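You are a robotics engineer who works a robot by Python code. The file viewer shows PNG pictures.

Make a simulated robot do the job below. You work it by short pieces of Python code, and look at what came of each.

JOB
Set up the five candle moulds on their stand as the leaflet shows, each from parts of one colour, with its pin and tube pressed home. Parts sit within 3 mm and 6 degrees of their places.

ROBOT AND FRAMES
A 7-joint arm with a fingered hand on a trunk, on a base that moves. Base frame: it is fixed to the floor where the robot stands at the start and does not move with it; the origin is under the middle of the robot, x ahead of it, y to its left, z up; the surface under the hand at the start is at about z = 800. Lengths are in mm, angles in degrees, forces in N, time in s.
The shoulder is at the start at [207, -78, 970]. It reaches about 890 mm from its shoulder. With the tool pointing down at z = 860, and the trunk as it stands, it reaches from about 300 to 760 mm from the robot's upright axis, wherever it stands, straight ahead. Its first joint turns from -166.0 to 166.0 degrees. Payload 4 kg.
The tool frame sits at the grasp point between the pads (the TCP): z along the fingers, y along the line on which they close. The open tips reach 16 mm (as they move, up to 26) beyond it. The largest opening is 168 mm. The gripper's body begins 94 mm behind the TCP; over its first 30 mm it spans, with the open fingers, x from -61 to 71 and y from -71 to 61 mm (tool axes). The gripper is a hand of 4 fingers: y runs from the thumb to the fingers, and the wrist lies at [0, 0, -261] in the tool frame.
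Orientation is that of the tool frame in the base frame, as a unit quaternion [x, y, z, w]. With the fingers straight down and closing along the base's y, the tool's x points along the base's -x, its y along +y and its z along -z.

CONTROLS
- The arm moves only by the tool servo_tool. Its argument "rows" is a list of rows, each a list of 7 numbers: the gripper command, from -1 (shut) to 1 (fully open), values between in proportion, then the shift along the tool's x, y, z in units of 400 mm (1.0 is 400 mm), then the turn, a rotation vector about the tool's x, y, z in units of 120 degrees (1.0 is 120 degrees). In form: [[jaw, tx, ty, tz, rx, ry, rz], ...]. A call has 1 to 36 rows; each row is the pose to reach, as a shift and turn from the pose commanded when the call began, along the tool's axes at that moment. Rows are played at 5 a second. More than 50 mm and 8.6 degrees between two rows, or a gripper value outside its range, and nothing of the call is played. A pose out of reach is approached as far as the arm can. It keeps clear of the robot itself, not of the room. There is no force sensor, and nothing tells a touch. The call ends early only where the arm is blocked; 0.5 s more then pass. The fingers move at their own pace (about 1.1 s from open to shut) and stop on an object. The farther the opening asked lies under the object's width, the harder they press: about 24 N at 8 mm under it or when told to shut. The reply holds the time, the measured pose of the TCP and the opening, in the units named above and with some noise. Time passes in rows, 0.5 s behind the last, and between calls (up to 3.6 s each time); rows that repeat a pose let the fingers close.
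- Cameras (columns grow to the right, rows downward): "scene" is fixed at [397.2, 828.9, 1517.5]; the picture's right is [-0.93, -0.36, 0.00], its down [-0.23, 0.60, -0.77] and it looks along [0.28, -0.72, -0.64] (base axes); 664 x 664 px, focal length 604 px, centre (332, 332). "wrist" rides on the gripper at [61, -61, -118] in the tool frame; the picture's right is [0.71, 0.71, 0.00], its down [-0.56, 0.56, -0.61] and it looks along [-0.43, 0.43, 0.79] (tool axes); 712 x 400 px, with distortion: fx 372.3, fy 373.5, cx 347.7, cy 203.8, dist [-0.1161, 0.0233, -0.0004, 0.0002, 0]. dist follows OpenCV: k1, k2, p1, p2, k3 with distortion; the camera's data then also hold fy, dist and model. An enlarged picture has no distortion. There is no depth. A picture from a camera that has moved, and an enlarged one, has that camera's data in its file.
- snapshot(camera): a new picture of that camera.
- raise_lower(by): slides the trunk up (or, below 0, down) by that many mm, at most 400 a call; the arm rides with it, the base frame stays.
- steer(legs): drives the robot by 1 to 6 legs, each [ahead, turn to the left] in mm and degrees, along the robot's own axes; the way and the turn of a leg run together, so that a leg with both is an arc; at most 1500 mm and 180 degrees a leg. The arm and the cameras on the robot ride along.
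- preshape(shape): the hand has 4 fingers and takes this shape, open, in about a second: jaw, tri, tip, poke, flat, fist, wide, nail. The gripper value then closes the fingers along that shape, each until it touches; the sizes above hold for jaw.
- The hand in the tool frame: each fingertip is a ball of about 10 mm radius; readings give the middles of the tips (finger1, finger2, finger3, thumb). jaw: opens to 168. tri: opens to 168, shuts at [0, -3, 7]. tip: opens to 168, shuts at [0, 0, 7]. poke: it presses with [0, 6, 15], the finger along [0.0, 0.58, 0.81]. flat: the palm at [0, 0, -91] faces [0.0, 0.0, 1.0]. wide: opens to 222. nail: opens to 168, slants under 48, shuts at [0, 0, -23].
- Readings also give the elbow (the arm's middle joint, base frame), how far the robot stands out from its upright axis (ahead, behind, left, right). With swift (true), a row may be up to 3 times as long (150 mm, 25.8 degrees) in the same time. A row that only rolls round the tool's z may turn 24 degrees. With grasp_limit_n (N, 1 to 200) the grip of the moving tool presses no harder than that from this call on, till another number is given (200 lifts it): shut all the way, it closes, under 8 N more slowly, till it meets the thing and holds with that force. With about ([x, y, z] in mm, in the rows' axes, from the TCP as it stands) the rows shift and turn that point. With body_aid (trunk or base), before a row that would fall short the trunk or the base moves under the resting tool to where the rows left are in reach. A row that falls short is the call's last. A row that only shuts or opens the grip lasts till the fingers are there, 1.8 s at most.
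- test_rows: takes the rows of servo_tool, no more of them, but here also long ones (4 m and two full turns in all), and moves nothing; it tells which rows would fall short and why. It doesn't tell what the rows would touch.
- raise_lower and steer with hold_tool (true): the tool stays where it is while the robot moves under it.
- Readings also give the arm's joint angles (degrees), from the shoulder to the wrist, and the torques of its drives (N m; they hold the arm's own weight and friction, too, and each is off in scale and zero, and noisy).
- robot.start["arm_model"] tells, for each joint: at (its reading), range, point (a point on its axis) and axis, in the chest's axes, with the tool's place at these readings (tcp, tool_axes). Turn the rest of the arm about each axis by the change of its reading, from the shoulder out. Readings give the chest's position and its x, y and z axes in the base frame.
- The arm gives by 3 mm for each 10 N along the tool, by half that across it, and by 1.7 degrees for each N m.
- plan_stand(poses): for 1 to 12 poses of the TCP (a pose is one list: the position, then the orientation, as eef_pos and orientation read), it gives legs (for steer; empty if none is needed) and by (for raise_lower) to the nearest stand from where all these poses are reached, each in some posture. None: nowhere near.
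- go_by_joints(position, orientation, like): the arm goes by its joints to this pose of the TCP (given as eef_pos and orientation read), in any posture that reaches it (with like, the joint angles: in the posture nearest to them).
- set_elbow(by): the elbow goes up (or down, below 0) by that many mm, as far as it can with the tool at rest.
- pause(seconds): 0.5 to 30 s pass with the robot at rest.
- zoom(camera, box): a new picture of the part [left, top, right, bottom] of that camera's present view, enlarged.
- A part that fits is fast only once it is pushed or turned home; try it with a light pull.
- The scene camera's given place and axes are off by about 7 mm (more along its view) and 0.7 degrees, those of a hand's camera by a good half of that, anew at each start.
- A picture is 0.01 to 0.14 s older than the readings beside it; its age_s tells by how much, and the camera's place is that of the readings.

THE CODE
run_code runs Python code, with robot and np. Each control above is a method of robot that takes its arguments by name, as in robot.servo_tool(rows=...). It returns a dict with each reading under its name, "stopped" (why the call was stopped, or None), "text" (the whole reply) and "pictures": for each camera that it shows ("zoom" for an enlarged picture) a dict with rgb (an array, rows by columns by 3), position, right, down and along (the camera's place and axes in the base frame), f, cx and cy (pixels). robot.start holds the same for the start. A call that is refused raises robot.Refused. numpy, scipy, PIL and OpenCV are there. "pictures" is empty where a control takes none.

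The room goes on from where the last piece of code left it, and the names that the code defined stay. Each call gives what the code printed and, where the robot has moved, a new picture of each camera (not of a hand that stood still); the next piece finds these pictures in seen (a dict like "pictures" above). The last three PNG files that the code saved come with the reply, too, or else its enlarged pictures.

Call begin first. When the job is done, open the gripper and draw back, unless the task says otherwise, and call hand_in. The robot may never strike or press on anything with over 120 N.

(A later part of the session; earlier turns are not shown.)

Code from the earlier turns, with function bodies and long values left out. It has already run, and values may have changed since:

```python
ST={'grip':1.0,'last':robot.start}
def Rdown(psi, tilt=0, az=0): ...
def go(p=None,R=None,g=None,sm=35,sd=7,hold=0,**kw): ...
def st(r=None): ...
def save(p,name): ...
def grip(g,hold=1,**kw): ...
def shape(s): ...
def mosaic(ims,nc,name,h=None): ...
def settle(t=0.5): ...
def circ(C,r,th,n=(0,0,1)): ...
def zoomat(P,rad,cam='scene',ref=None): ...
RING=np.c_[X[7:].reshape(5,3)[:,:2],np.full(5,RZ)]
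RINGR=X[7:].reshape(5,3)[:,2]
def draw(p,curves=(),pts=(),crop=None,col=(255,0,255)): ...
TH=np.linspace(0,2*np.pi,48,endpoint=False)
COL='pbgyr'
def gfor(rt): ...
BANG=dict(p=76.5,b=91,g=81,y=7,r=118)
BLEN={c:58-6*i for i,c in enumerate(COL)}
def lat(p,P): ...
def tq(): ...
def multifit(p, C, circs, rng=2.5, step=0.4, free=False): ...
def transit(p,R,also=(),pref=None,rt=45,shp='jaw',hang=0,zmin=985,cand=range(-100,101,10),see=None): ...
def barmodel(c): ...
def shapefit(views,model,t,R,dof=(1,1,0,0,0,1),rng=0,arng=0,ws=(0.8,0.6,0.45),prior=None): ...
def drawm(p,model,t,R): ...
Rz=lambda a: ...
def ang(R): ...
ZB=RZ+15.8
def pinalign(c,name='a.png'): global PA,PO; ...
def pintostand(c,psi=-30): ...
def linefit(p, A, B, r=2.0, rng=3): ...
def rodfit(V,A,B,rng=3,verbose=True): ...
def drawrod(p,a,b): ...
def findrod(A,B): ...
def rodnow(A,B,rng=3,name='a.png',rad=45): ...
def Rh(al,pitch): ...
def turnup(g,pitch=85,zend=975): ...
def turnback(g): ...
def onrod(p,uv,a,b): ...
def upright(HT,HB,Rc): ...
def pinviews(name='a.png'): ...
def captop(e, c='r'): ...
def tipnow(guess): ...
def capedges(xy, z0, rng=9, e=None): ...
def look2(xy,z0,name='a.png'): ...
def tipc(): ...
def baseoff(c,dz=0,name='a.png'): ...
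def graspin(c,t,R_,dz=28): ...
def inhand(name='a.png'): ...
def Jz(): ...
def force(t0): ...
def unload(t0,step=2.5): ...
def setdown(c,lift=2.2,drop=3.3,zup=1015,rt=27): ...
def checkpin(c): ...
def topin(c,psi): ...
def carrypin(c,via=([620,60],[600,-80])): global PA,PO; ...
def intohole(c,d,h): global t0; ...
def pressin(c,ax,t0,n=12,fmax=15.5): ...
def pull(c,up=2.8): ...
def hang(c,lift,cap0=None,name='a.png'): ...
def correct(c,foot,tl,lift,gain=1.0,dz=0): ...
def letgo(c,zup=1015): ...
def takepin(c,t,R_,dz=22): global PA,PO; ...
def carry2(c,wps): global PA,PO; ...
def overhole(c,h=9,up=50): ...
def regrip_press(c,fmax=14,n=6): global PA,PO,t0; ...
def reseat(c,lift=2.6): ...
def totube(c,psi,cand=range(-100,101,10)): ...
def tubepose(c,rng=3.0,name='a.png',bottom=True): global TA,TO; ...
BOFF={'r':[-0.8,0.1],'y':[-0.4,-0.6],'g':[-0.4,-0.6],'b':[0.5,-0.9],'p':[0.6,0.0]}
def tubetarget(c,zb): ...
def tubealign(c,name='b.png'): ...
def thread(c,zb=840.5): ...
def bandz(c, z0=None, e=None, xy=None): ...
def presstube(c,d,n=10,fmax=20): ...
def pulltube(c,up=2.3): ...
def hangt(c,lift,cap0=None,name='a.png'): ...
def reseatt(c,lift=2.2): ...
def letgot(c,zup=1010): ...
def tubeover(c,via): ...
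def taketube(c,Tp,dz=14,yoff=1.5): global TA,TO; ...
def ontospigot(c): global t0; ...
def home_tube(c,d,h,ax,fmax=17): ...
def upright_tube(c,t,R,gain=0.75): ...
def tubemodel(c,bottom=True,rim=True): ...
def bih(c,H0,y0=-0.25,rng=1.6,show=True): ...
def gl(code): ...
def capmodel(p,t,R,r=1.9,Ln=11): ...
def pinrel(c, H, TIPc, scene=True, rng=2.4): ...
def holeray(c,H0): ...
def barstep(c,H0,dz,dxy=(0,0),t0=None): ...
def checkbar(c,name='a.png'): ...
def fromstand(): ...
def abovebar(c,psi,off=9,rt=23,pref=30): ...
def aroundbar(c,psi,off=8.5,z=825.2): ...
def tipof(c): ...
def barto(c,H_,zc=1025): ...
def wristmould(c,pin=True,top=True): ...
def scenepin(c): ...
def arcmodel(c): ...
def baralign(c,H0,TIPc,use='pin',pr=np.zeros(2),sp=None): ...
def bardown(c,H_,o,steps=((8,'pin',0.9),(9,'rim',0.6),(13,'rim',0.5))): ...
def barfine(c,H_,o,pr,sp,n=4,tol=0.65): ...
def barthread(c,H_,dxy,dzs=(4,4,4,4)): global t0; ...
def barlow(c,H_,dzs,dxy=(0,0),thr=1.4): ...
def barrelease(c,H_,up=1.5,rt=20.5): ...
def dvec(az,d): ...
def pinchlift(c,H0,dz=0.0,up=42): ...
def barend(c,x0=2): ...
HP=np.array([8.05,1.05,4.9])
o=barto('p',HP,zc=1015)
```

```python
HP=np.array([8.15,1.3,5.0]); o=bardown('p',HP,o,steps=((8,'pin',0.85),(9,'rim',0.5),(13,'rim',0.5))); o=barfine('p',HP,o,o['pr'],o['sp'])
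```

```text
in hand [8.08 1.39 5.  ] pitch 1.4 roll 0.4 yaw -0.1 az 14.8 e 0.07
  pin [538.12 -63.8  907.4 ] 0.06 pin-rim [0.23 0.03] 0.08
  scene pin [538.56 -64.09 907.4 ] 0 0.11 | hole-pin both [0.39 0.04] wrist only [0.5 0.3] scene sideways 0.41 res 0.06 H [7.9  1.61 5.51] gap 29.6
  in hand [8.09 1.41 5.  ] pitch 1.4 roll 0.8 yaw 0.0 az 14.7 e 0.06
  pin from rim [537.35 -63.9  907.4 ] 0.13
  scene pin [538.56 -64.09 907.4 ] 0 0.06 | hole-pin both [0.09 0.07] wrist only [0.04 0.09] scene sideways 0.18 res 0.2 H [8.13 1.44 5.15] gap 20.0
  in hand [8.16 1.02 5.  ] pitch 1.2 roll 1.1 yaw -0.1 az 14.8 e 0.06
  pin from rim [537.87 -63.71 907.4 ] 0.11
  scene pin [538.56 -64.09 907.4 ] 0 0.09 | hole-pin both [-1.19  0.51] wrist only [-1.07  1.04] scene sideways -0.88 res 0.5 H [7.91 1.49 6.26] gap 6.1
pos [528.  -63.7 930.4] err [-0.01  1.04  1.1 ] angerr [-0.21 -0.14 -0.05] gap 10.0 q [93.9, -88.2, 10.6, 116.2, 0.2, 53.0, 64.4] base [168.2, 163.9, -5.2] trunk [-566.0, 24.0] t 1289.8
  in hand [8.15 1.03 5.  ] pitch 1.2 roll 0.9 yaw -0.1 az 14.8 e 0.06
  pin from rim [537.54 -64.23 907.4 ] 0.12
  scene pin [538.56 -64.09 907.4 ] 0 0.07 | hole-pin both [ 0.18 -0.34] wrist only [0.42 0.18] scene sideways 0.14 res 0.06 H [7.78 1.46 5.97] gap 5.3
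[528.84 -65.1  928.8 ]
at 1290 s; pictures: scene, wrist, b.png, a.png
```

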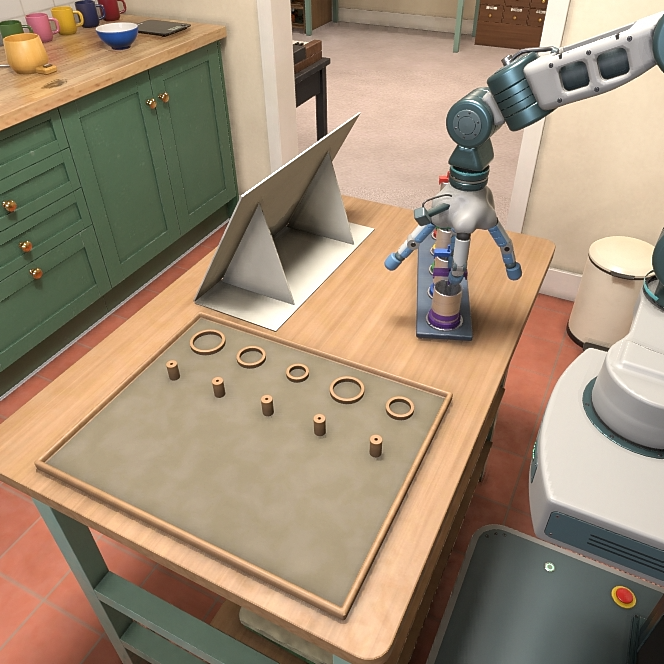

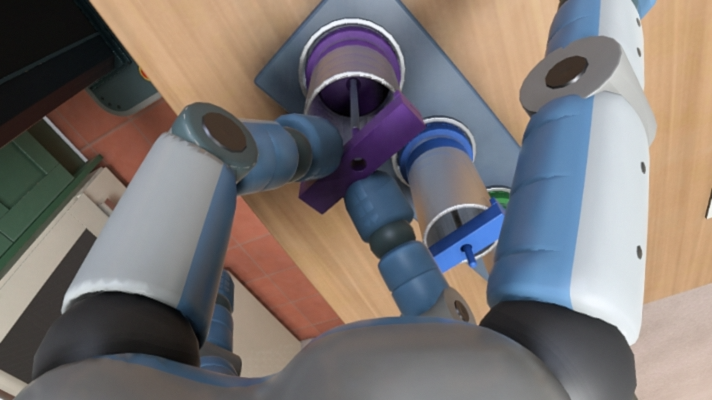

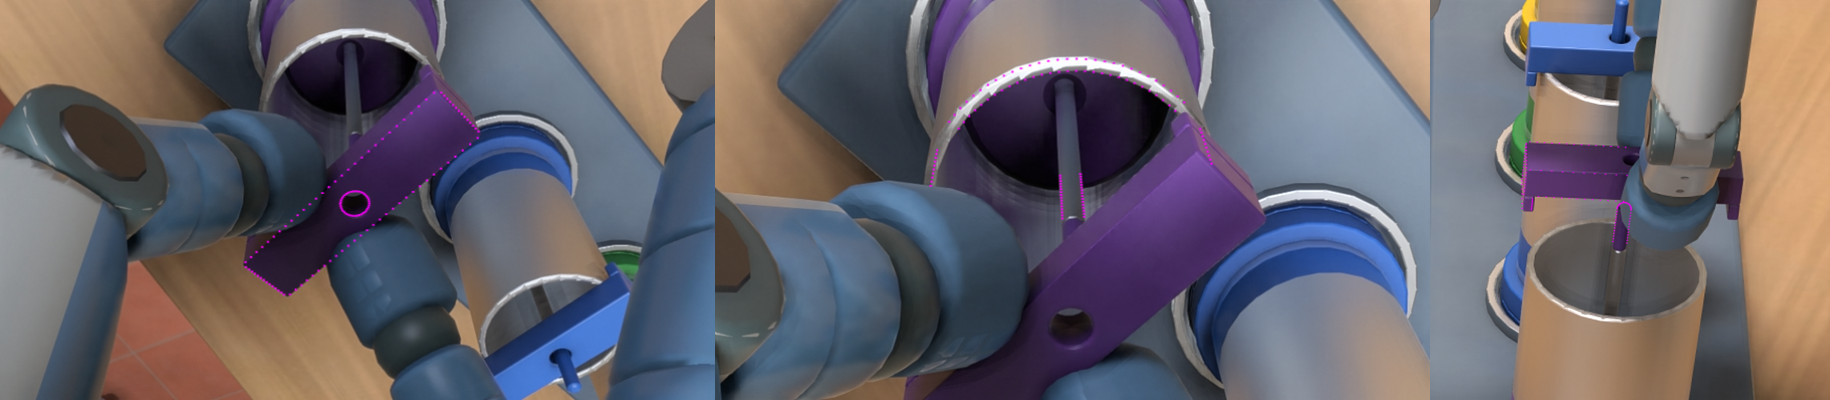

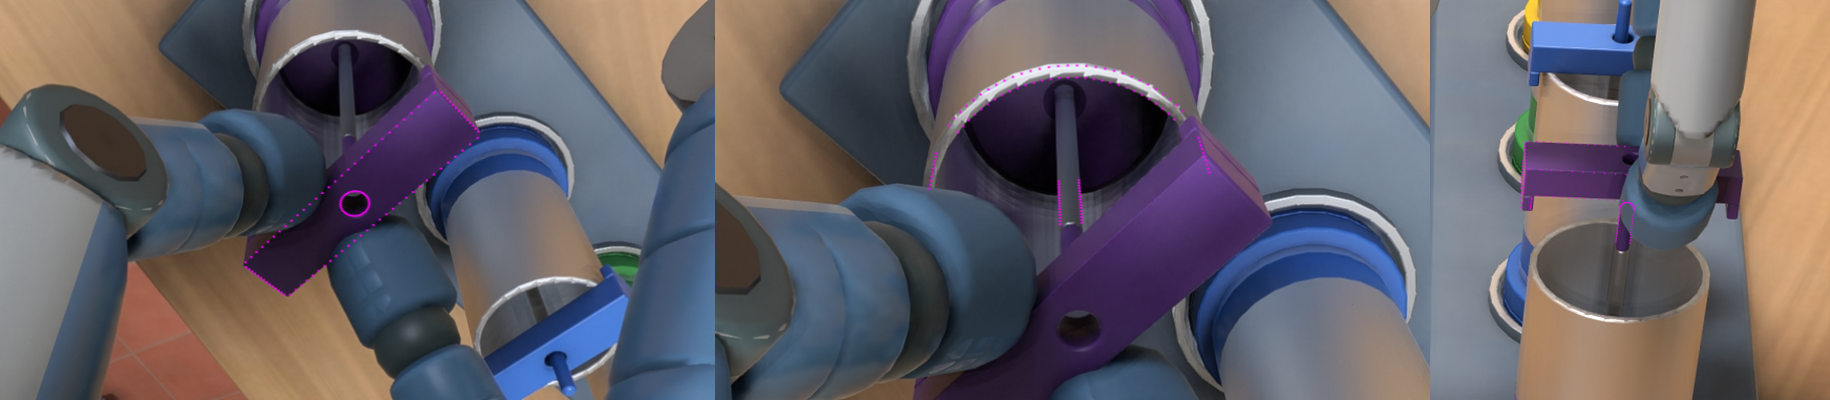

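```python
barthread('p',HP,np.array([0.1,-0.1]),(4.5,4,4,4))
```

```text
in hand [8.15 1.03 5.  ] pitch 1.2 roll 1.0 yaw -0.1 az 14.8 e 0.06
z 924.3 [530.76 -65.06 923.9 ] F -0.1
  in hand [8.16 1.03 5.  ] pitch 1.3 roll 1.1 yaw -0.0 az 14.8 e 0.06
z 920.3 [530.14 -65.36 920.52] F -0.2
  in hand [8.16 1.02 5.  ] pitch 1.2 roll 1.1 yaw -0.2 az 14.9 e 0.05
z 916.3 [529.99 -65.2  916.44] F -0.2
  in hand [8.16 0.97 5.  ] pitch 1.2 roll 0.7 yaw -0.3 az 15.0 e 0.05
z 912.3 [529.56 -63.96 912.89] F -0.2
  in hand [8.14 0.98 5.  ] pitch 1.2 roll 0.8 yaw -0.3 az 15.0 e 0.07
at 1293 s; pictures: scene, wrist, a.png, b.png
```

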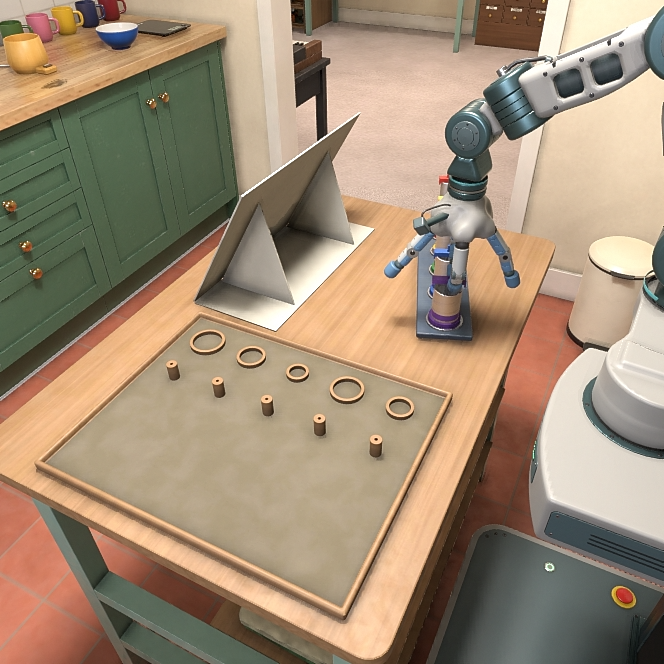

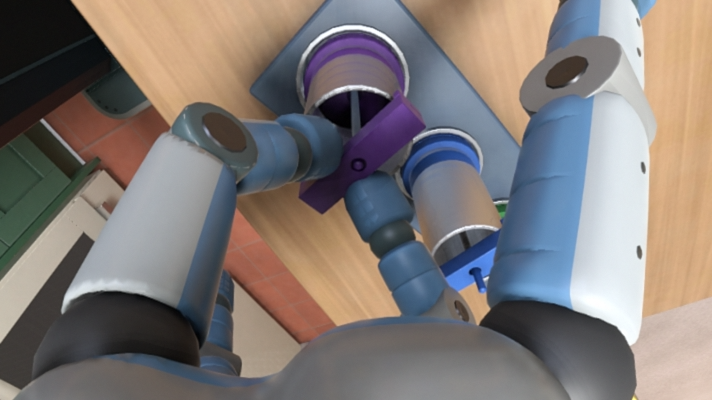

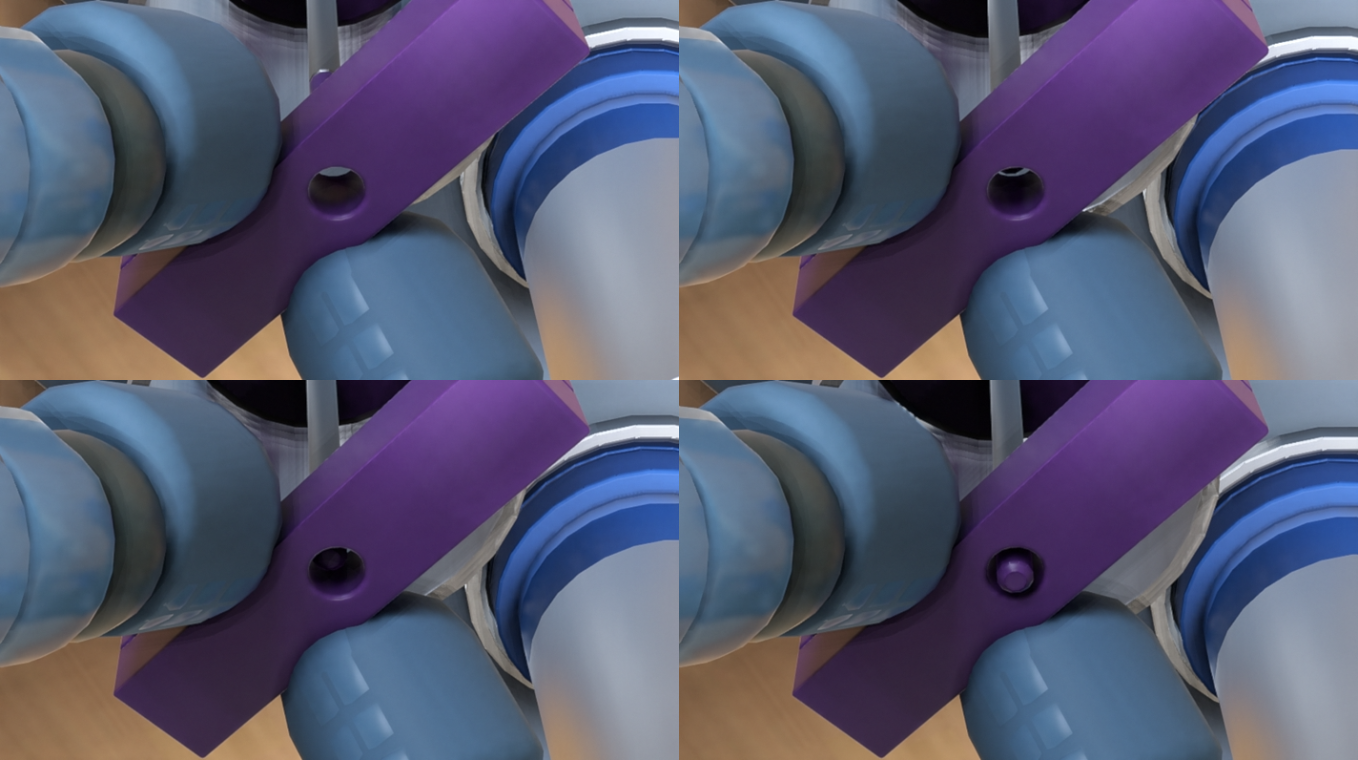

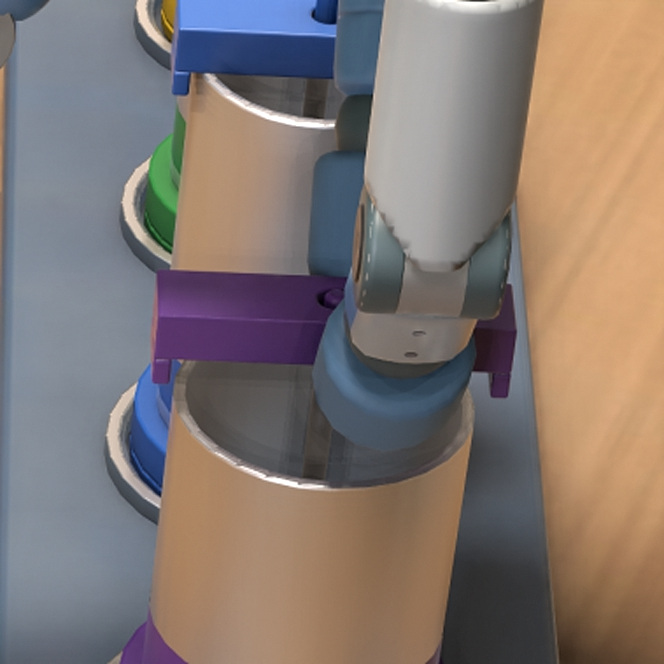

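```python
barlow('p',HP,(3.5,2.4),dxy=(0.2,-0.3))
```

```text
in hand [8.15 0.99 5.  ] pitch 1.2 roll 0.7 yaw -0.3 az 15.0 e 0.07
z 908.8 [528.53 -63.96 909.43] F -0.2
  in hand [8.15 1.01 5.  ] pitch 1.2 roll 1.0 yaw -0.3 az 15.0 e 0.06
z 906.4 [529.15 -63.97 906.6 ] F 0.0
  in hand [8.15 0.97 5.  ] pitch 1.2 roll 0.6 yaw -0.3 az 15.0 e 0.06
at 1295 s; pictures: scene, wrist, a.png
```

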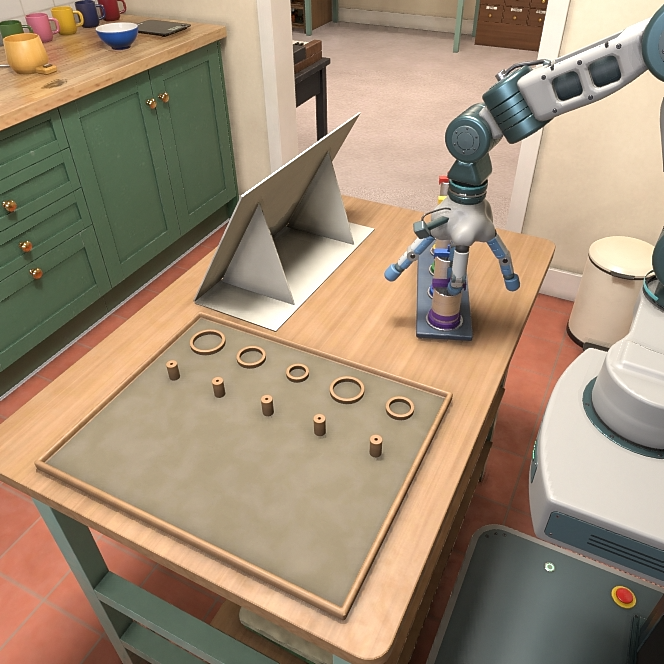

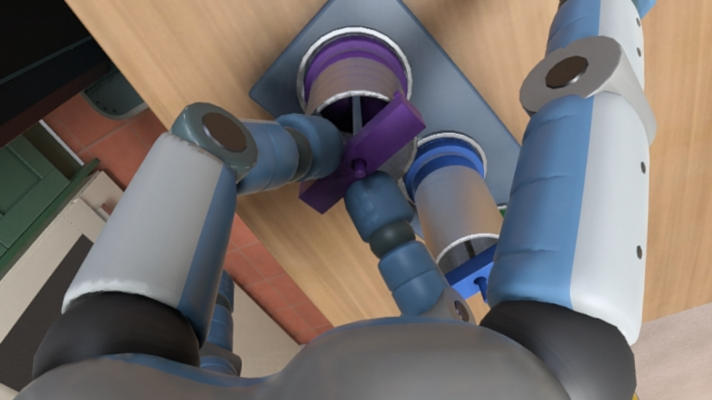

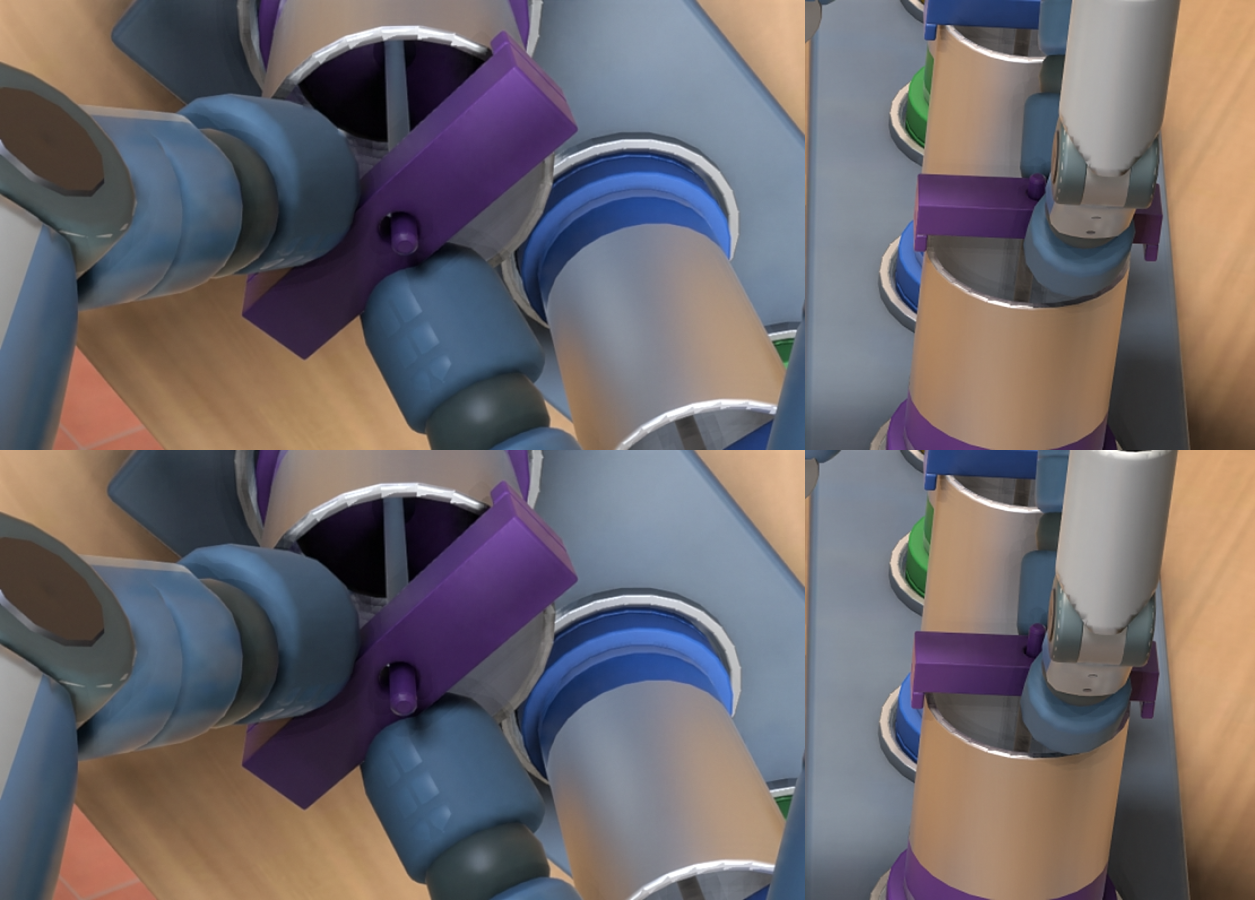

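```python
go(ST['cmd'][0]+[0.3,0,-0.2],hold=1); barrelease('p',HP,up=-0.1,rt=20)
```

```text
[529.28 -63.97 906.91] F -0.3
[[122.5, 0.1, -11.8], [0.6, 18.9, 7.0], [-124.1, -0.2, -12.4], [0.1, -19.1, 6.8]] -0.2
at 1297 s; pictures: scene, wrist, a.png
```

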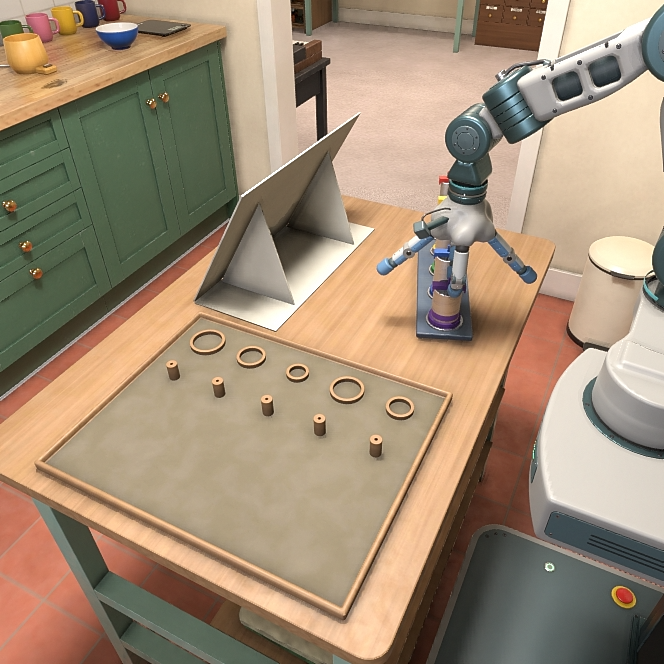

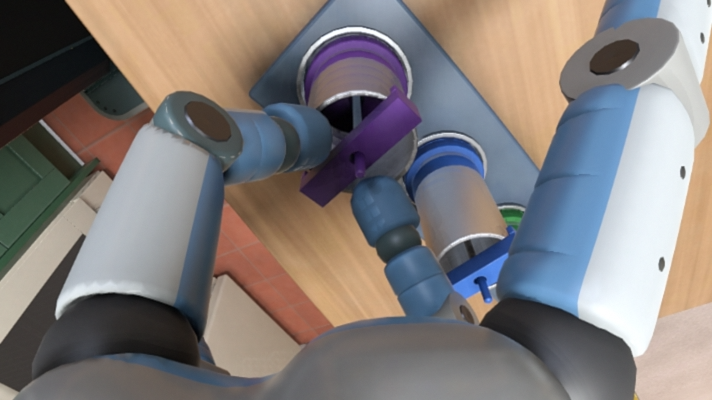

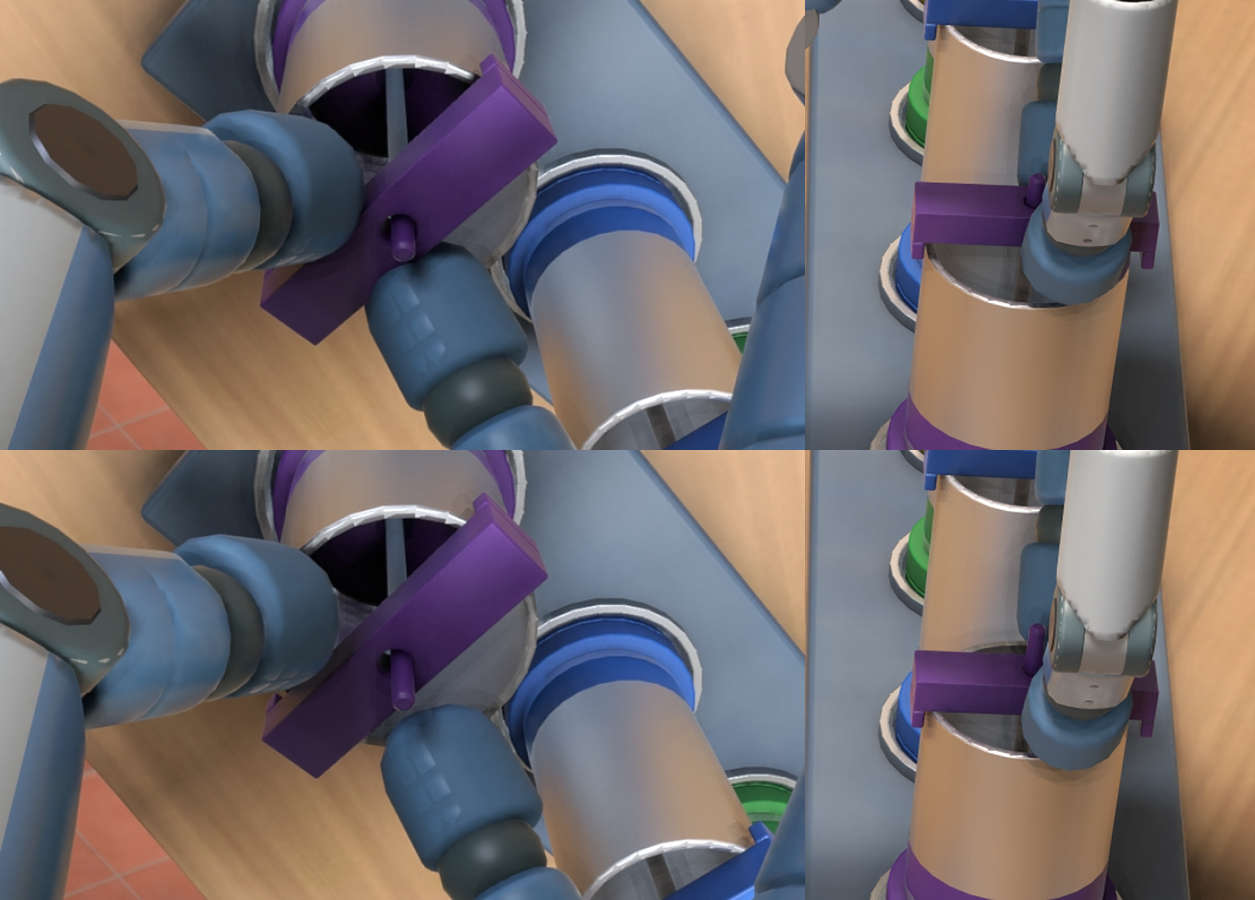

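```python
go(ST['cmd'][0]+[0,0,12],sm=6); go(ST['cmd'][0]*[1,1,0]+[0,0,970],sm=15,hold=1); checkbar('p','b.png')
go(ST['cmd'][0]*[1,1,0]+[0,0,1020],sm=20); shape('jaw'); st(); save(zoomat([575,-200,890],115),'a.png')
```

```text
p bar [537.15 -62.82 896.7 ] off ring [-0.79 -0.19] dz 0.9 az 16.1 normal [0.01 0.01 1.  ] 0.07 | flat fit [-1.03 -0.57] 16.5 0.09
pos [ 530.2  -65.4 1020.8] err [ 1.36 -0.7   0.8 ] angerr [-0.21 -0.14 -0.05] gap 166.7 q [89.8, -83.8, 1.1, 108.6, 0.3, 70.0, 64.0] base [168.2, 163.9, -5.2] trunk [-566.0, 24.0] t 1301.3
at 1301 s; pictures: scene, wrist, b.png, a.png
```

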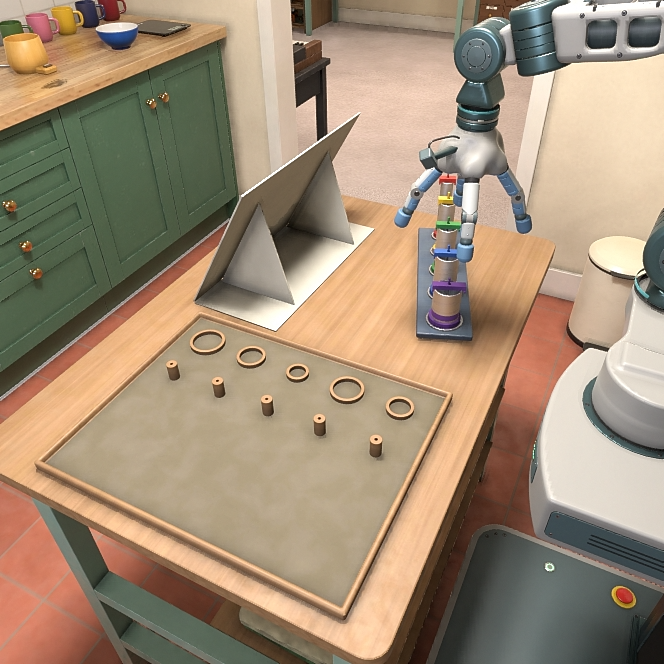

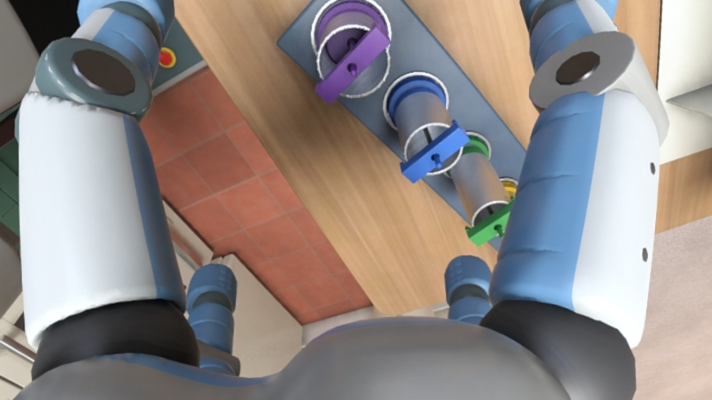

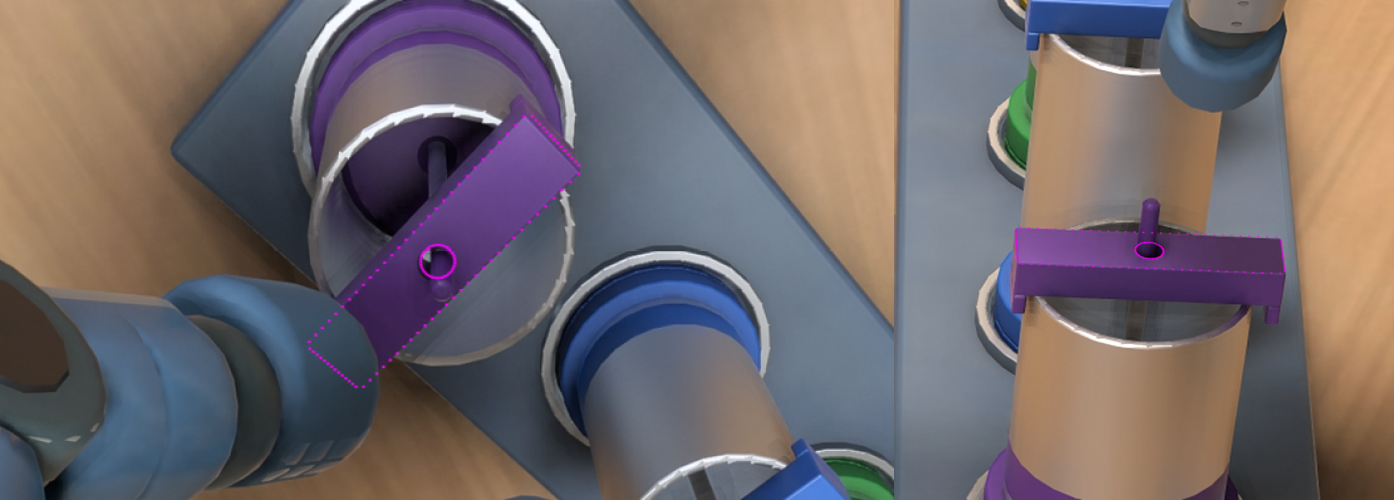

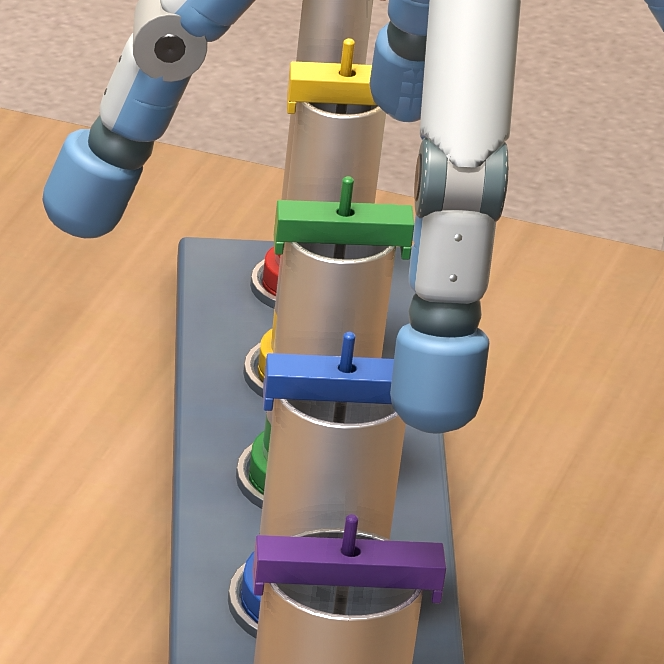

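```python
def survey(c):
    i=COL.index(c); C_=np.r_[RING[i][:2]+BOFF[c],ZB]; cs=[(28.85-3*i,-8)]; B_=np.r_[C_[:2],827.3+60+15*i+8.5]
    p=zoomat(C_-[0,0,8],40-3*i,'wrist'); a,ea=multifit(p,C_,cs,1.2); b,eb=multifit(p,RING[i],[(RINGR[i],0)],2.0)
    z=zoomat(B_,BLEN[c]/2+10,'wrist'); M=barmodel(c); t_,R_,e=shapefit([z],M,B_,Rz(14.75),rng=2.8,arng=3); t2,R2,e2=shapefit([z],M,t_,R_,dof=(1,1,1,1,1,1))
    t1,_,e1=shapefit([z],capmodel,np.r_[t_[:2],B_[2]+13.5-1.9],Rz(0),dof=(1,1,0,0,0,0),rng=1.6,arng=0)
    l=lat(z,B_); f=np.array([l[1],-l[0]])
    print(c,'view az',round(np.degrees(np.arctan2(f[1],f[0]))),'ring seen',(b-RING[i])[:2],'| side/along: base',round(l@(a-b)[:2],2),round(f@(a-b)[:2],2),'pin',round(l@(t1-b)[:2],2),round(f@(t1-b)[:2],2),'bar',round(l@(t_-b)[:2],2),round(f@(t_-b)[:2],2),'az',round(ang(R_),1),'free dz',round(t2[2]-B_[2],1),'n',R2.apply([0,0,1]),'e',np.round([ea,eb,e,e1],2))
    return [draw(p,[circ(a+[0,0,d],r,TH) for r,d in cs]+[circ(b,RINGR[i],TH)]),drawm(dict(z,rgb=drawm(z,M,t_,R_)),capmodel,t1,Rz(0))]
grip(gfor(60),hold=1); RV=Rdown(-30.25); pics=[]
transit([*RING[0][:2]+[15,0],1020],RV,rt=60,pref=70,hang=18)
for i,c in enumerate(COL):
    go([*(RING[i][:2]+dvec(14.75,12)[:2]),1015],RV,sm=20,hold=2); pics+=survey(c)
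st(); mosaic(pics[:6],2,'a.png',h=380); mosaic(pics[6:],2,'b.png',h=380)
```

```text
posture [array([ 70., -62.,  -5., 116.,   0.,  70., -73.])] 5 path [ 529.32  -66.4  1020.      0.  ] [ 552.93  -62.63 1020.48    0.31] (77.7, 'spin_b') None
p view az 12 ring seen [-0.39 -0.57] | side/along: base -0.66 0.25 pin -0.54 0.49 bar 0.05 -0.8 az 16.5 free dz 6.6 n [0.05 0.01 1.  ] e [0.1  0.17 0.11 0.06]
b view az 13 ring seen [-0.38 -0.04] | side/along: base -0.07 -0.06 pin -0.16 0.37 bar -0.22 -0.09 az 15.2 free dz 5.0 n [0.03 0.02 1.  ] e [0.08 0.12 0.14 0.06]
g view az 13 ring seen [-0.19 -0.48] | side/along: base 0.84 -1.01 pin 0.68 0.7 bar 0.82 0.31 az 15.9 free dz 3.5 n [0.04 0.01 1.  ] e [0.12 0.14 0.07 0.07]
y view az 12 ring seen [-0.35 -0.58] | side/along: base -0.78 -0.87 pin -0.9 -0.17 bar -1.49 -0.88 az 14.1 free dz 3.7 n [0.05 0.02 1.  ] e [0.04 0.11 0.1  0.05]
r view az 13 ring seen [ 0.66 -0.91] | side/along: base 0.03 0.43 pin 0.24 0.53 bar 1.2 0.53 az 15.1 free dz 3.4 n [0.04 0.01 1.  ] e [0.09 0.08 0.06 0.06]
pos [ 625.6 -349.  1014.2] err [-0.14  0.2  -0.8 ] angerr [ 0.14  0.08 -0.02] gap 100.2 q [61.9, -19.6, 42.6, 49.6, -2.2, 87.8, -104.8] base [168.2, 163.9, -5.2] trunk [-566.0, 24.0] t 1312.3
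at 1312 s; pictures: scene, wrist, a.png, b.png
```

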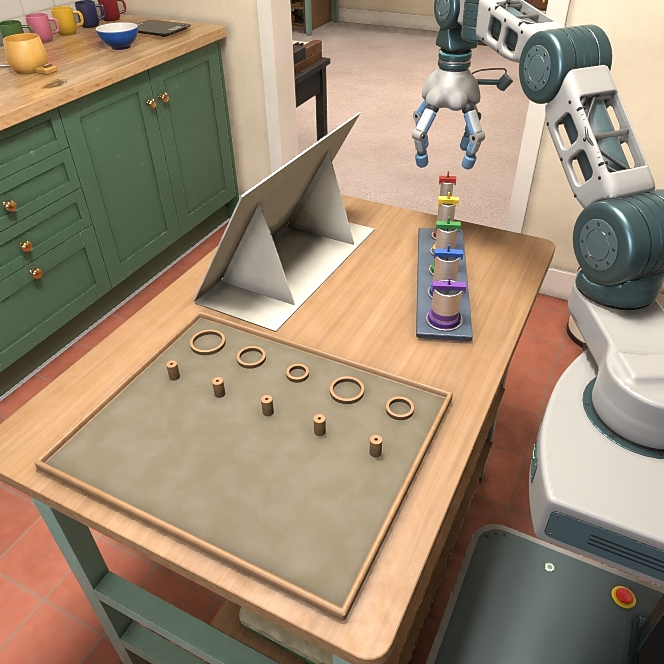

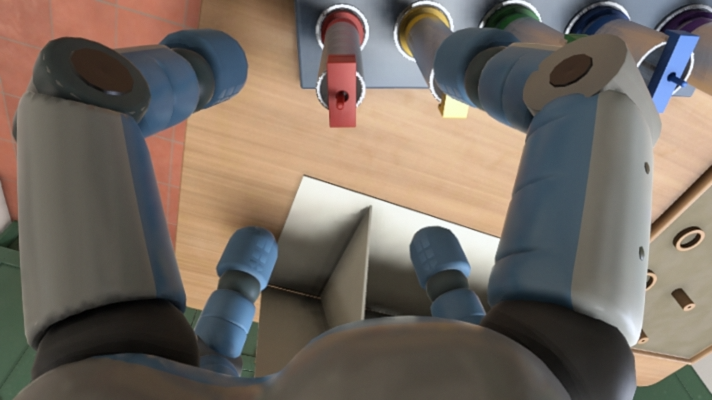

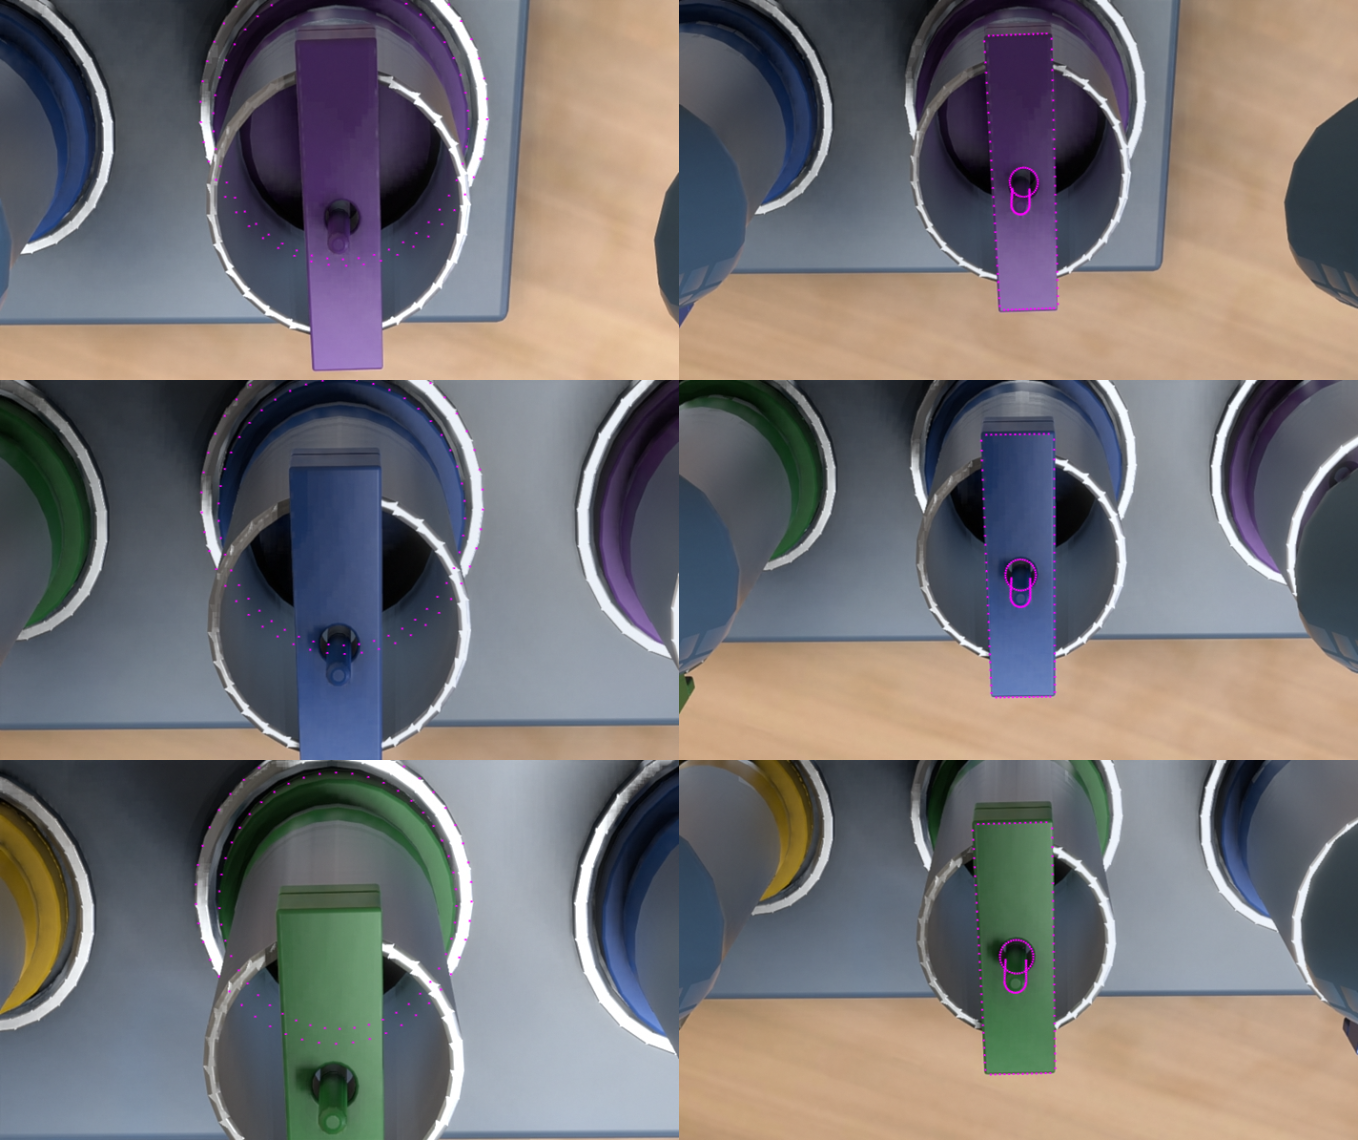

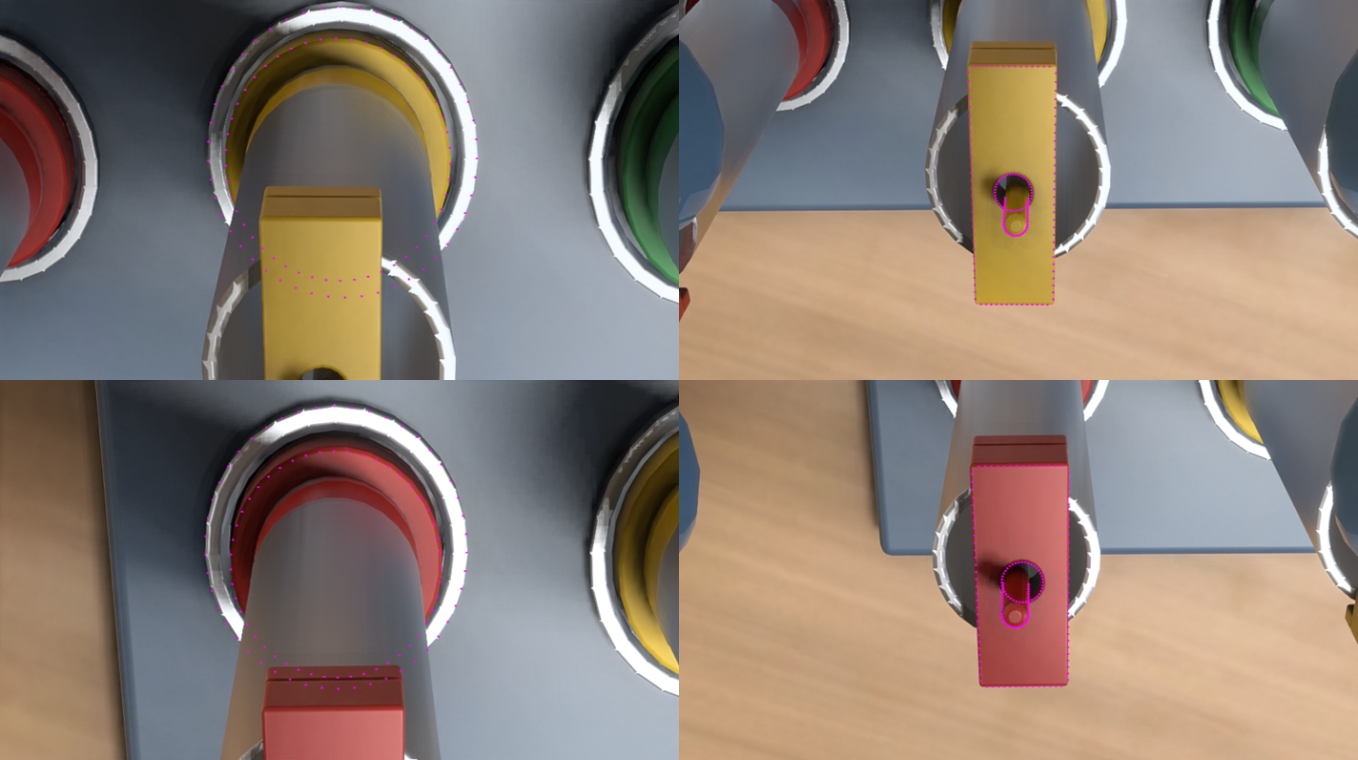

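```python
go([625,-330,1028],RV,sm=15); transit([620,20,1040],Rdown(-40),rt=60,pref=40,hang=18)
transit([600,230,1050],Rdown(-40),rt=60,pref=30); grip(1.0,hold=2); settle(5); st()
mosaic([zoomat([605,-320,920],70),zoomat([570,-180,890],70),zoomat([540,-70,860],70)],3,'a.png',h=600); save(zoomat([575,-200,885],150),'b.png')
for i,c in enumerate(COL):
    B_=np.r_[RING[i][:2]+BOFF[c][:2],827.3+60+15*i+8.5]; s=zoomat(B_,55); t_,R_,e=shapefit([s],barmodel(c),B_,Rz(14.75),dof=(1,0,1,0,1,0),rng=1.2,arng=0); print(c,'dz',round(t_[2]-B_[2],1),'normal',R_.apply([0,0,1]),round(e,2))
```

```text
posture [array([ 40., -40.,  -9., 115.,   0.,  74., -55.])] 3 path [ 620.   -328.81 1028.3     0.  ] [ 669.69   20.   1055.16    0.14] (44.5, 'spin_r') None
posture [array([ 20., -56., -13., 117.,   0.,  76., -19.])] 5 path [ 600.     21.09 1040.45    0.  ] [ 627.15  230.   1050.      0.25] (122.7, 'spin_p') None
pos [ 599.1  231.  1050.3] err [-0.9  1.   0.3] angerr [-0.04 -0.11  0.01] gap 167.8 q [18.9, -55.3, -13.4, 117.4, 0.3, 76.0, -19.0] base [168.2, 163.9, -5.2] trunk [-566.0, 24.0] t 1322.8
p dz -0.1 normal [ 0.02 -0.    1.  ] 0.07
b dz -0.0 normal [-0.01  0.    1.  ] 0.12
g dz 0.2 normal [0.01 0.   1.  ] 0.06
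y dz 0.6 normal [0.01 0.   1.  ] 0.09
r dz -0.0 normal [-0.  0.  1.] 0.09
at 1323 s; pictures: scene, wrist, a.png, b.png
```

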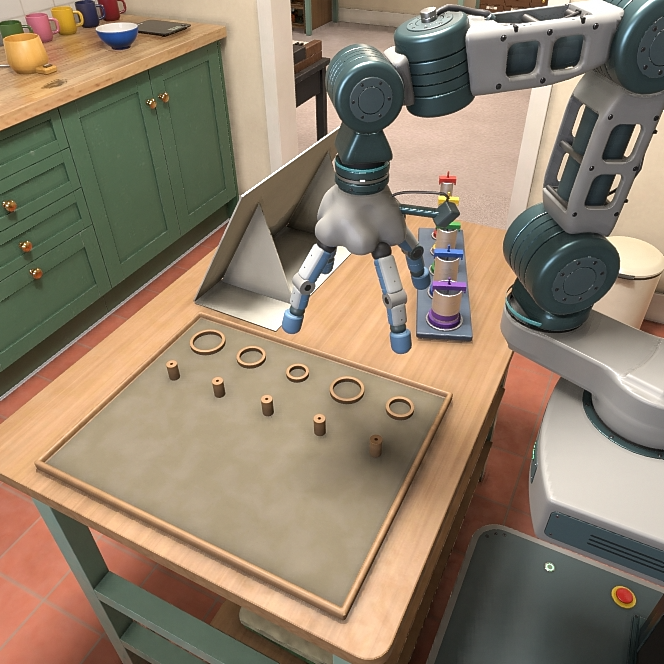

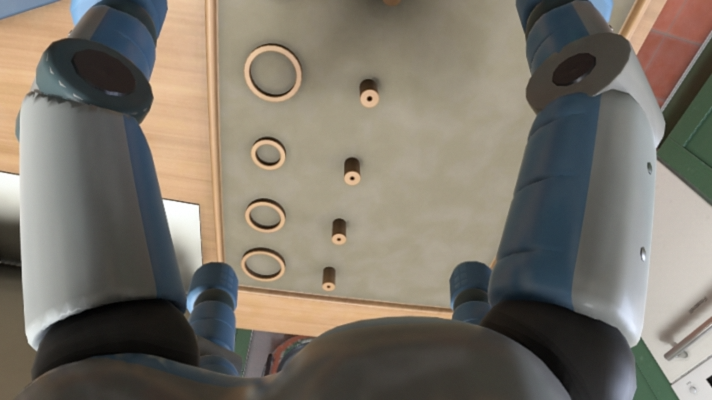

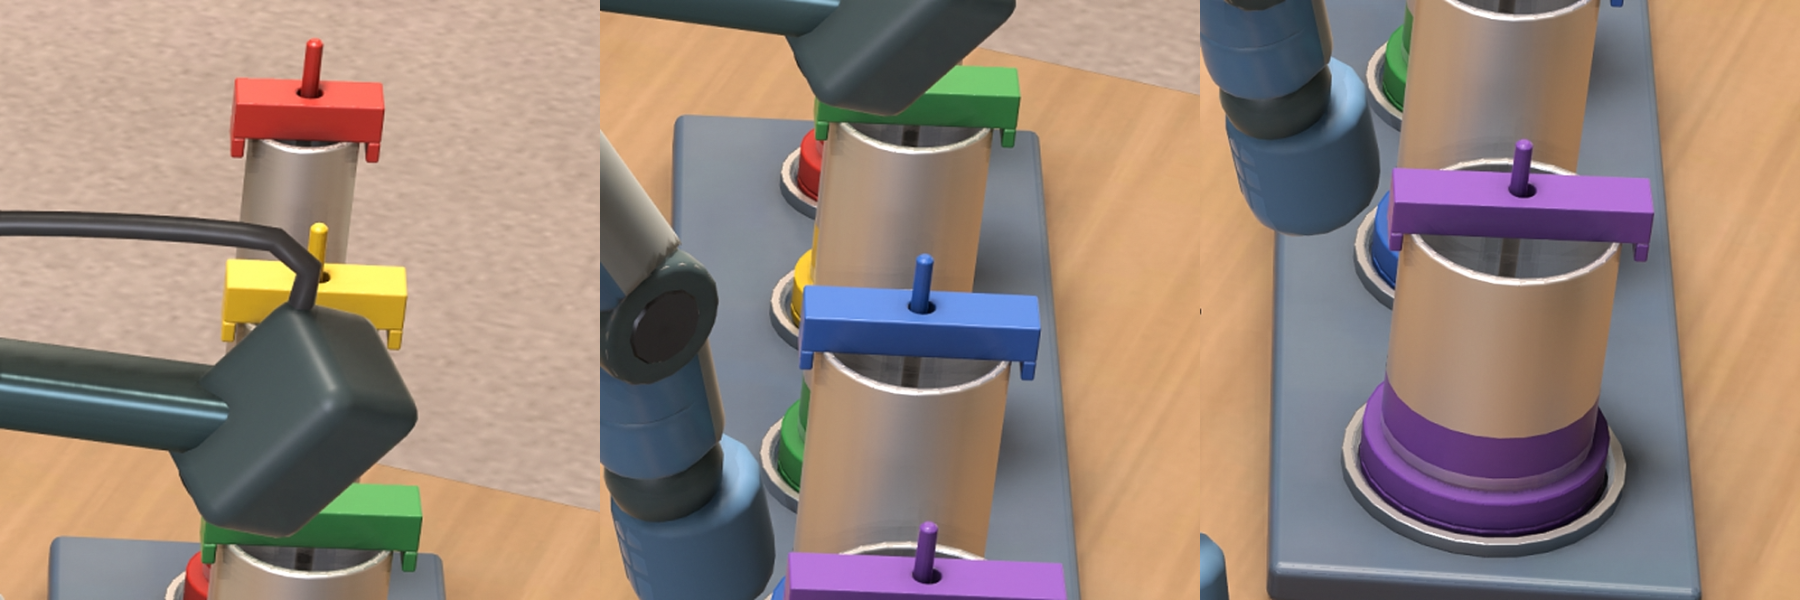

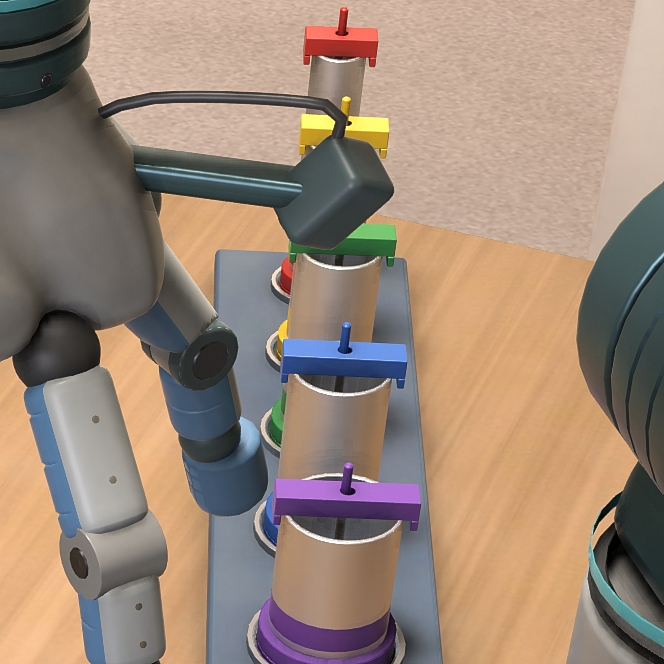

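Request:
hand_in()

```text
Handed in.
```

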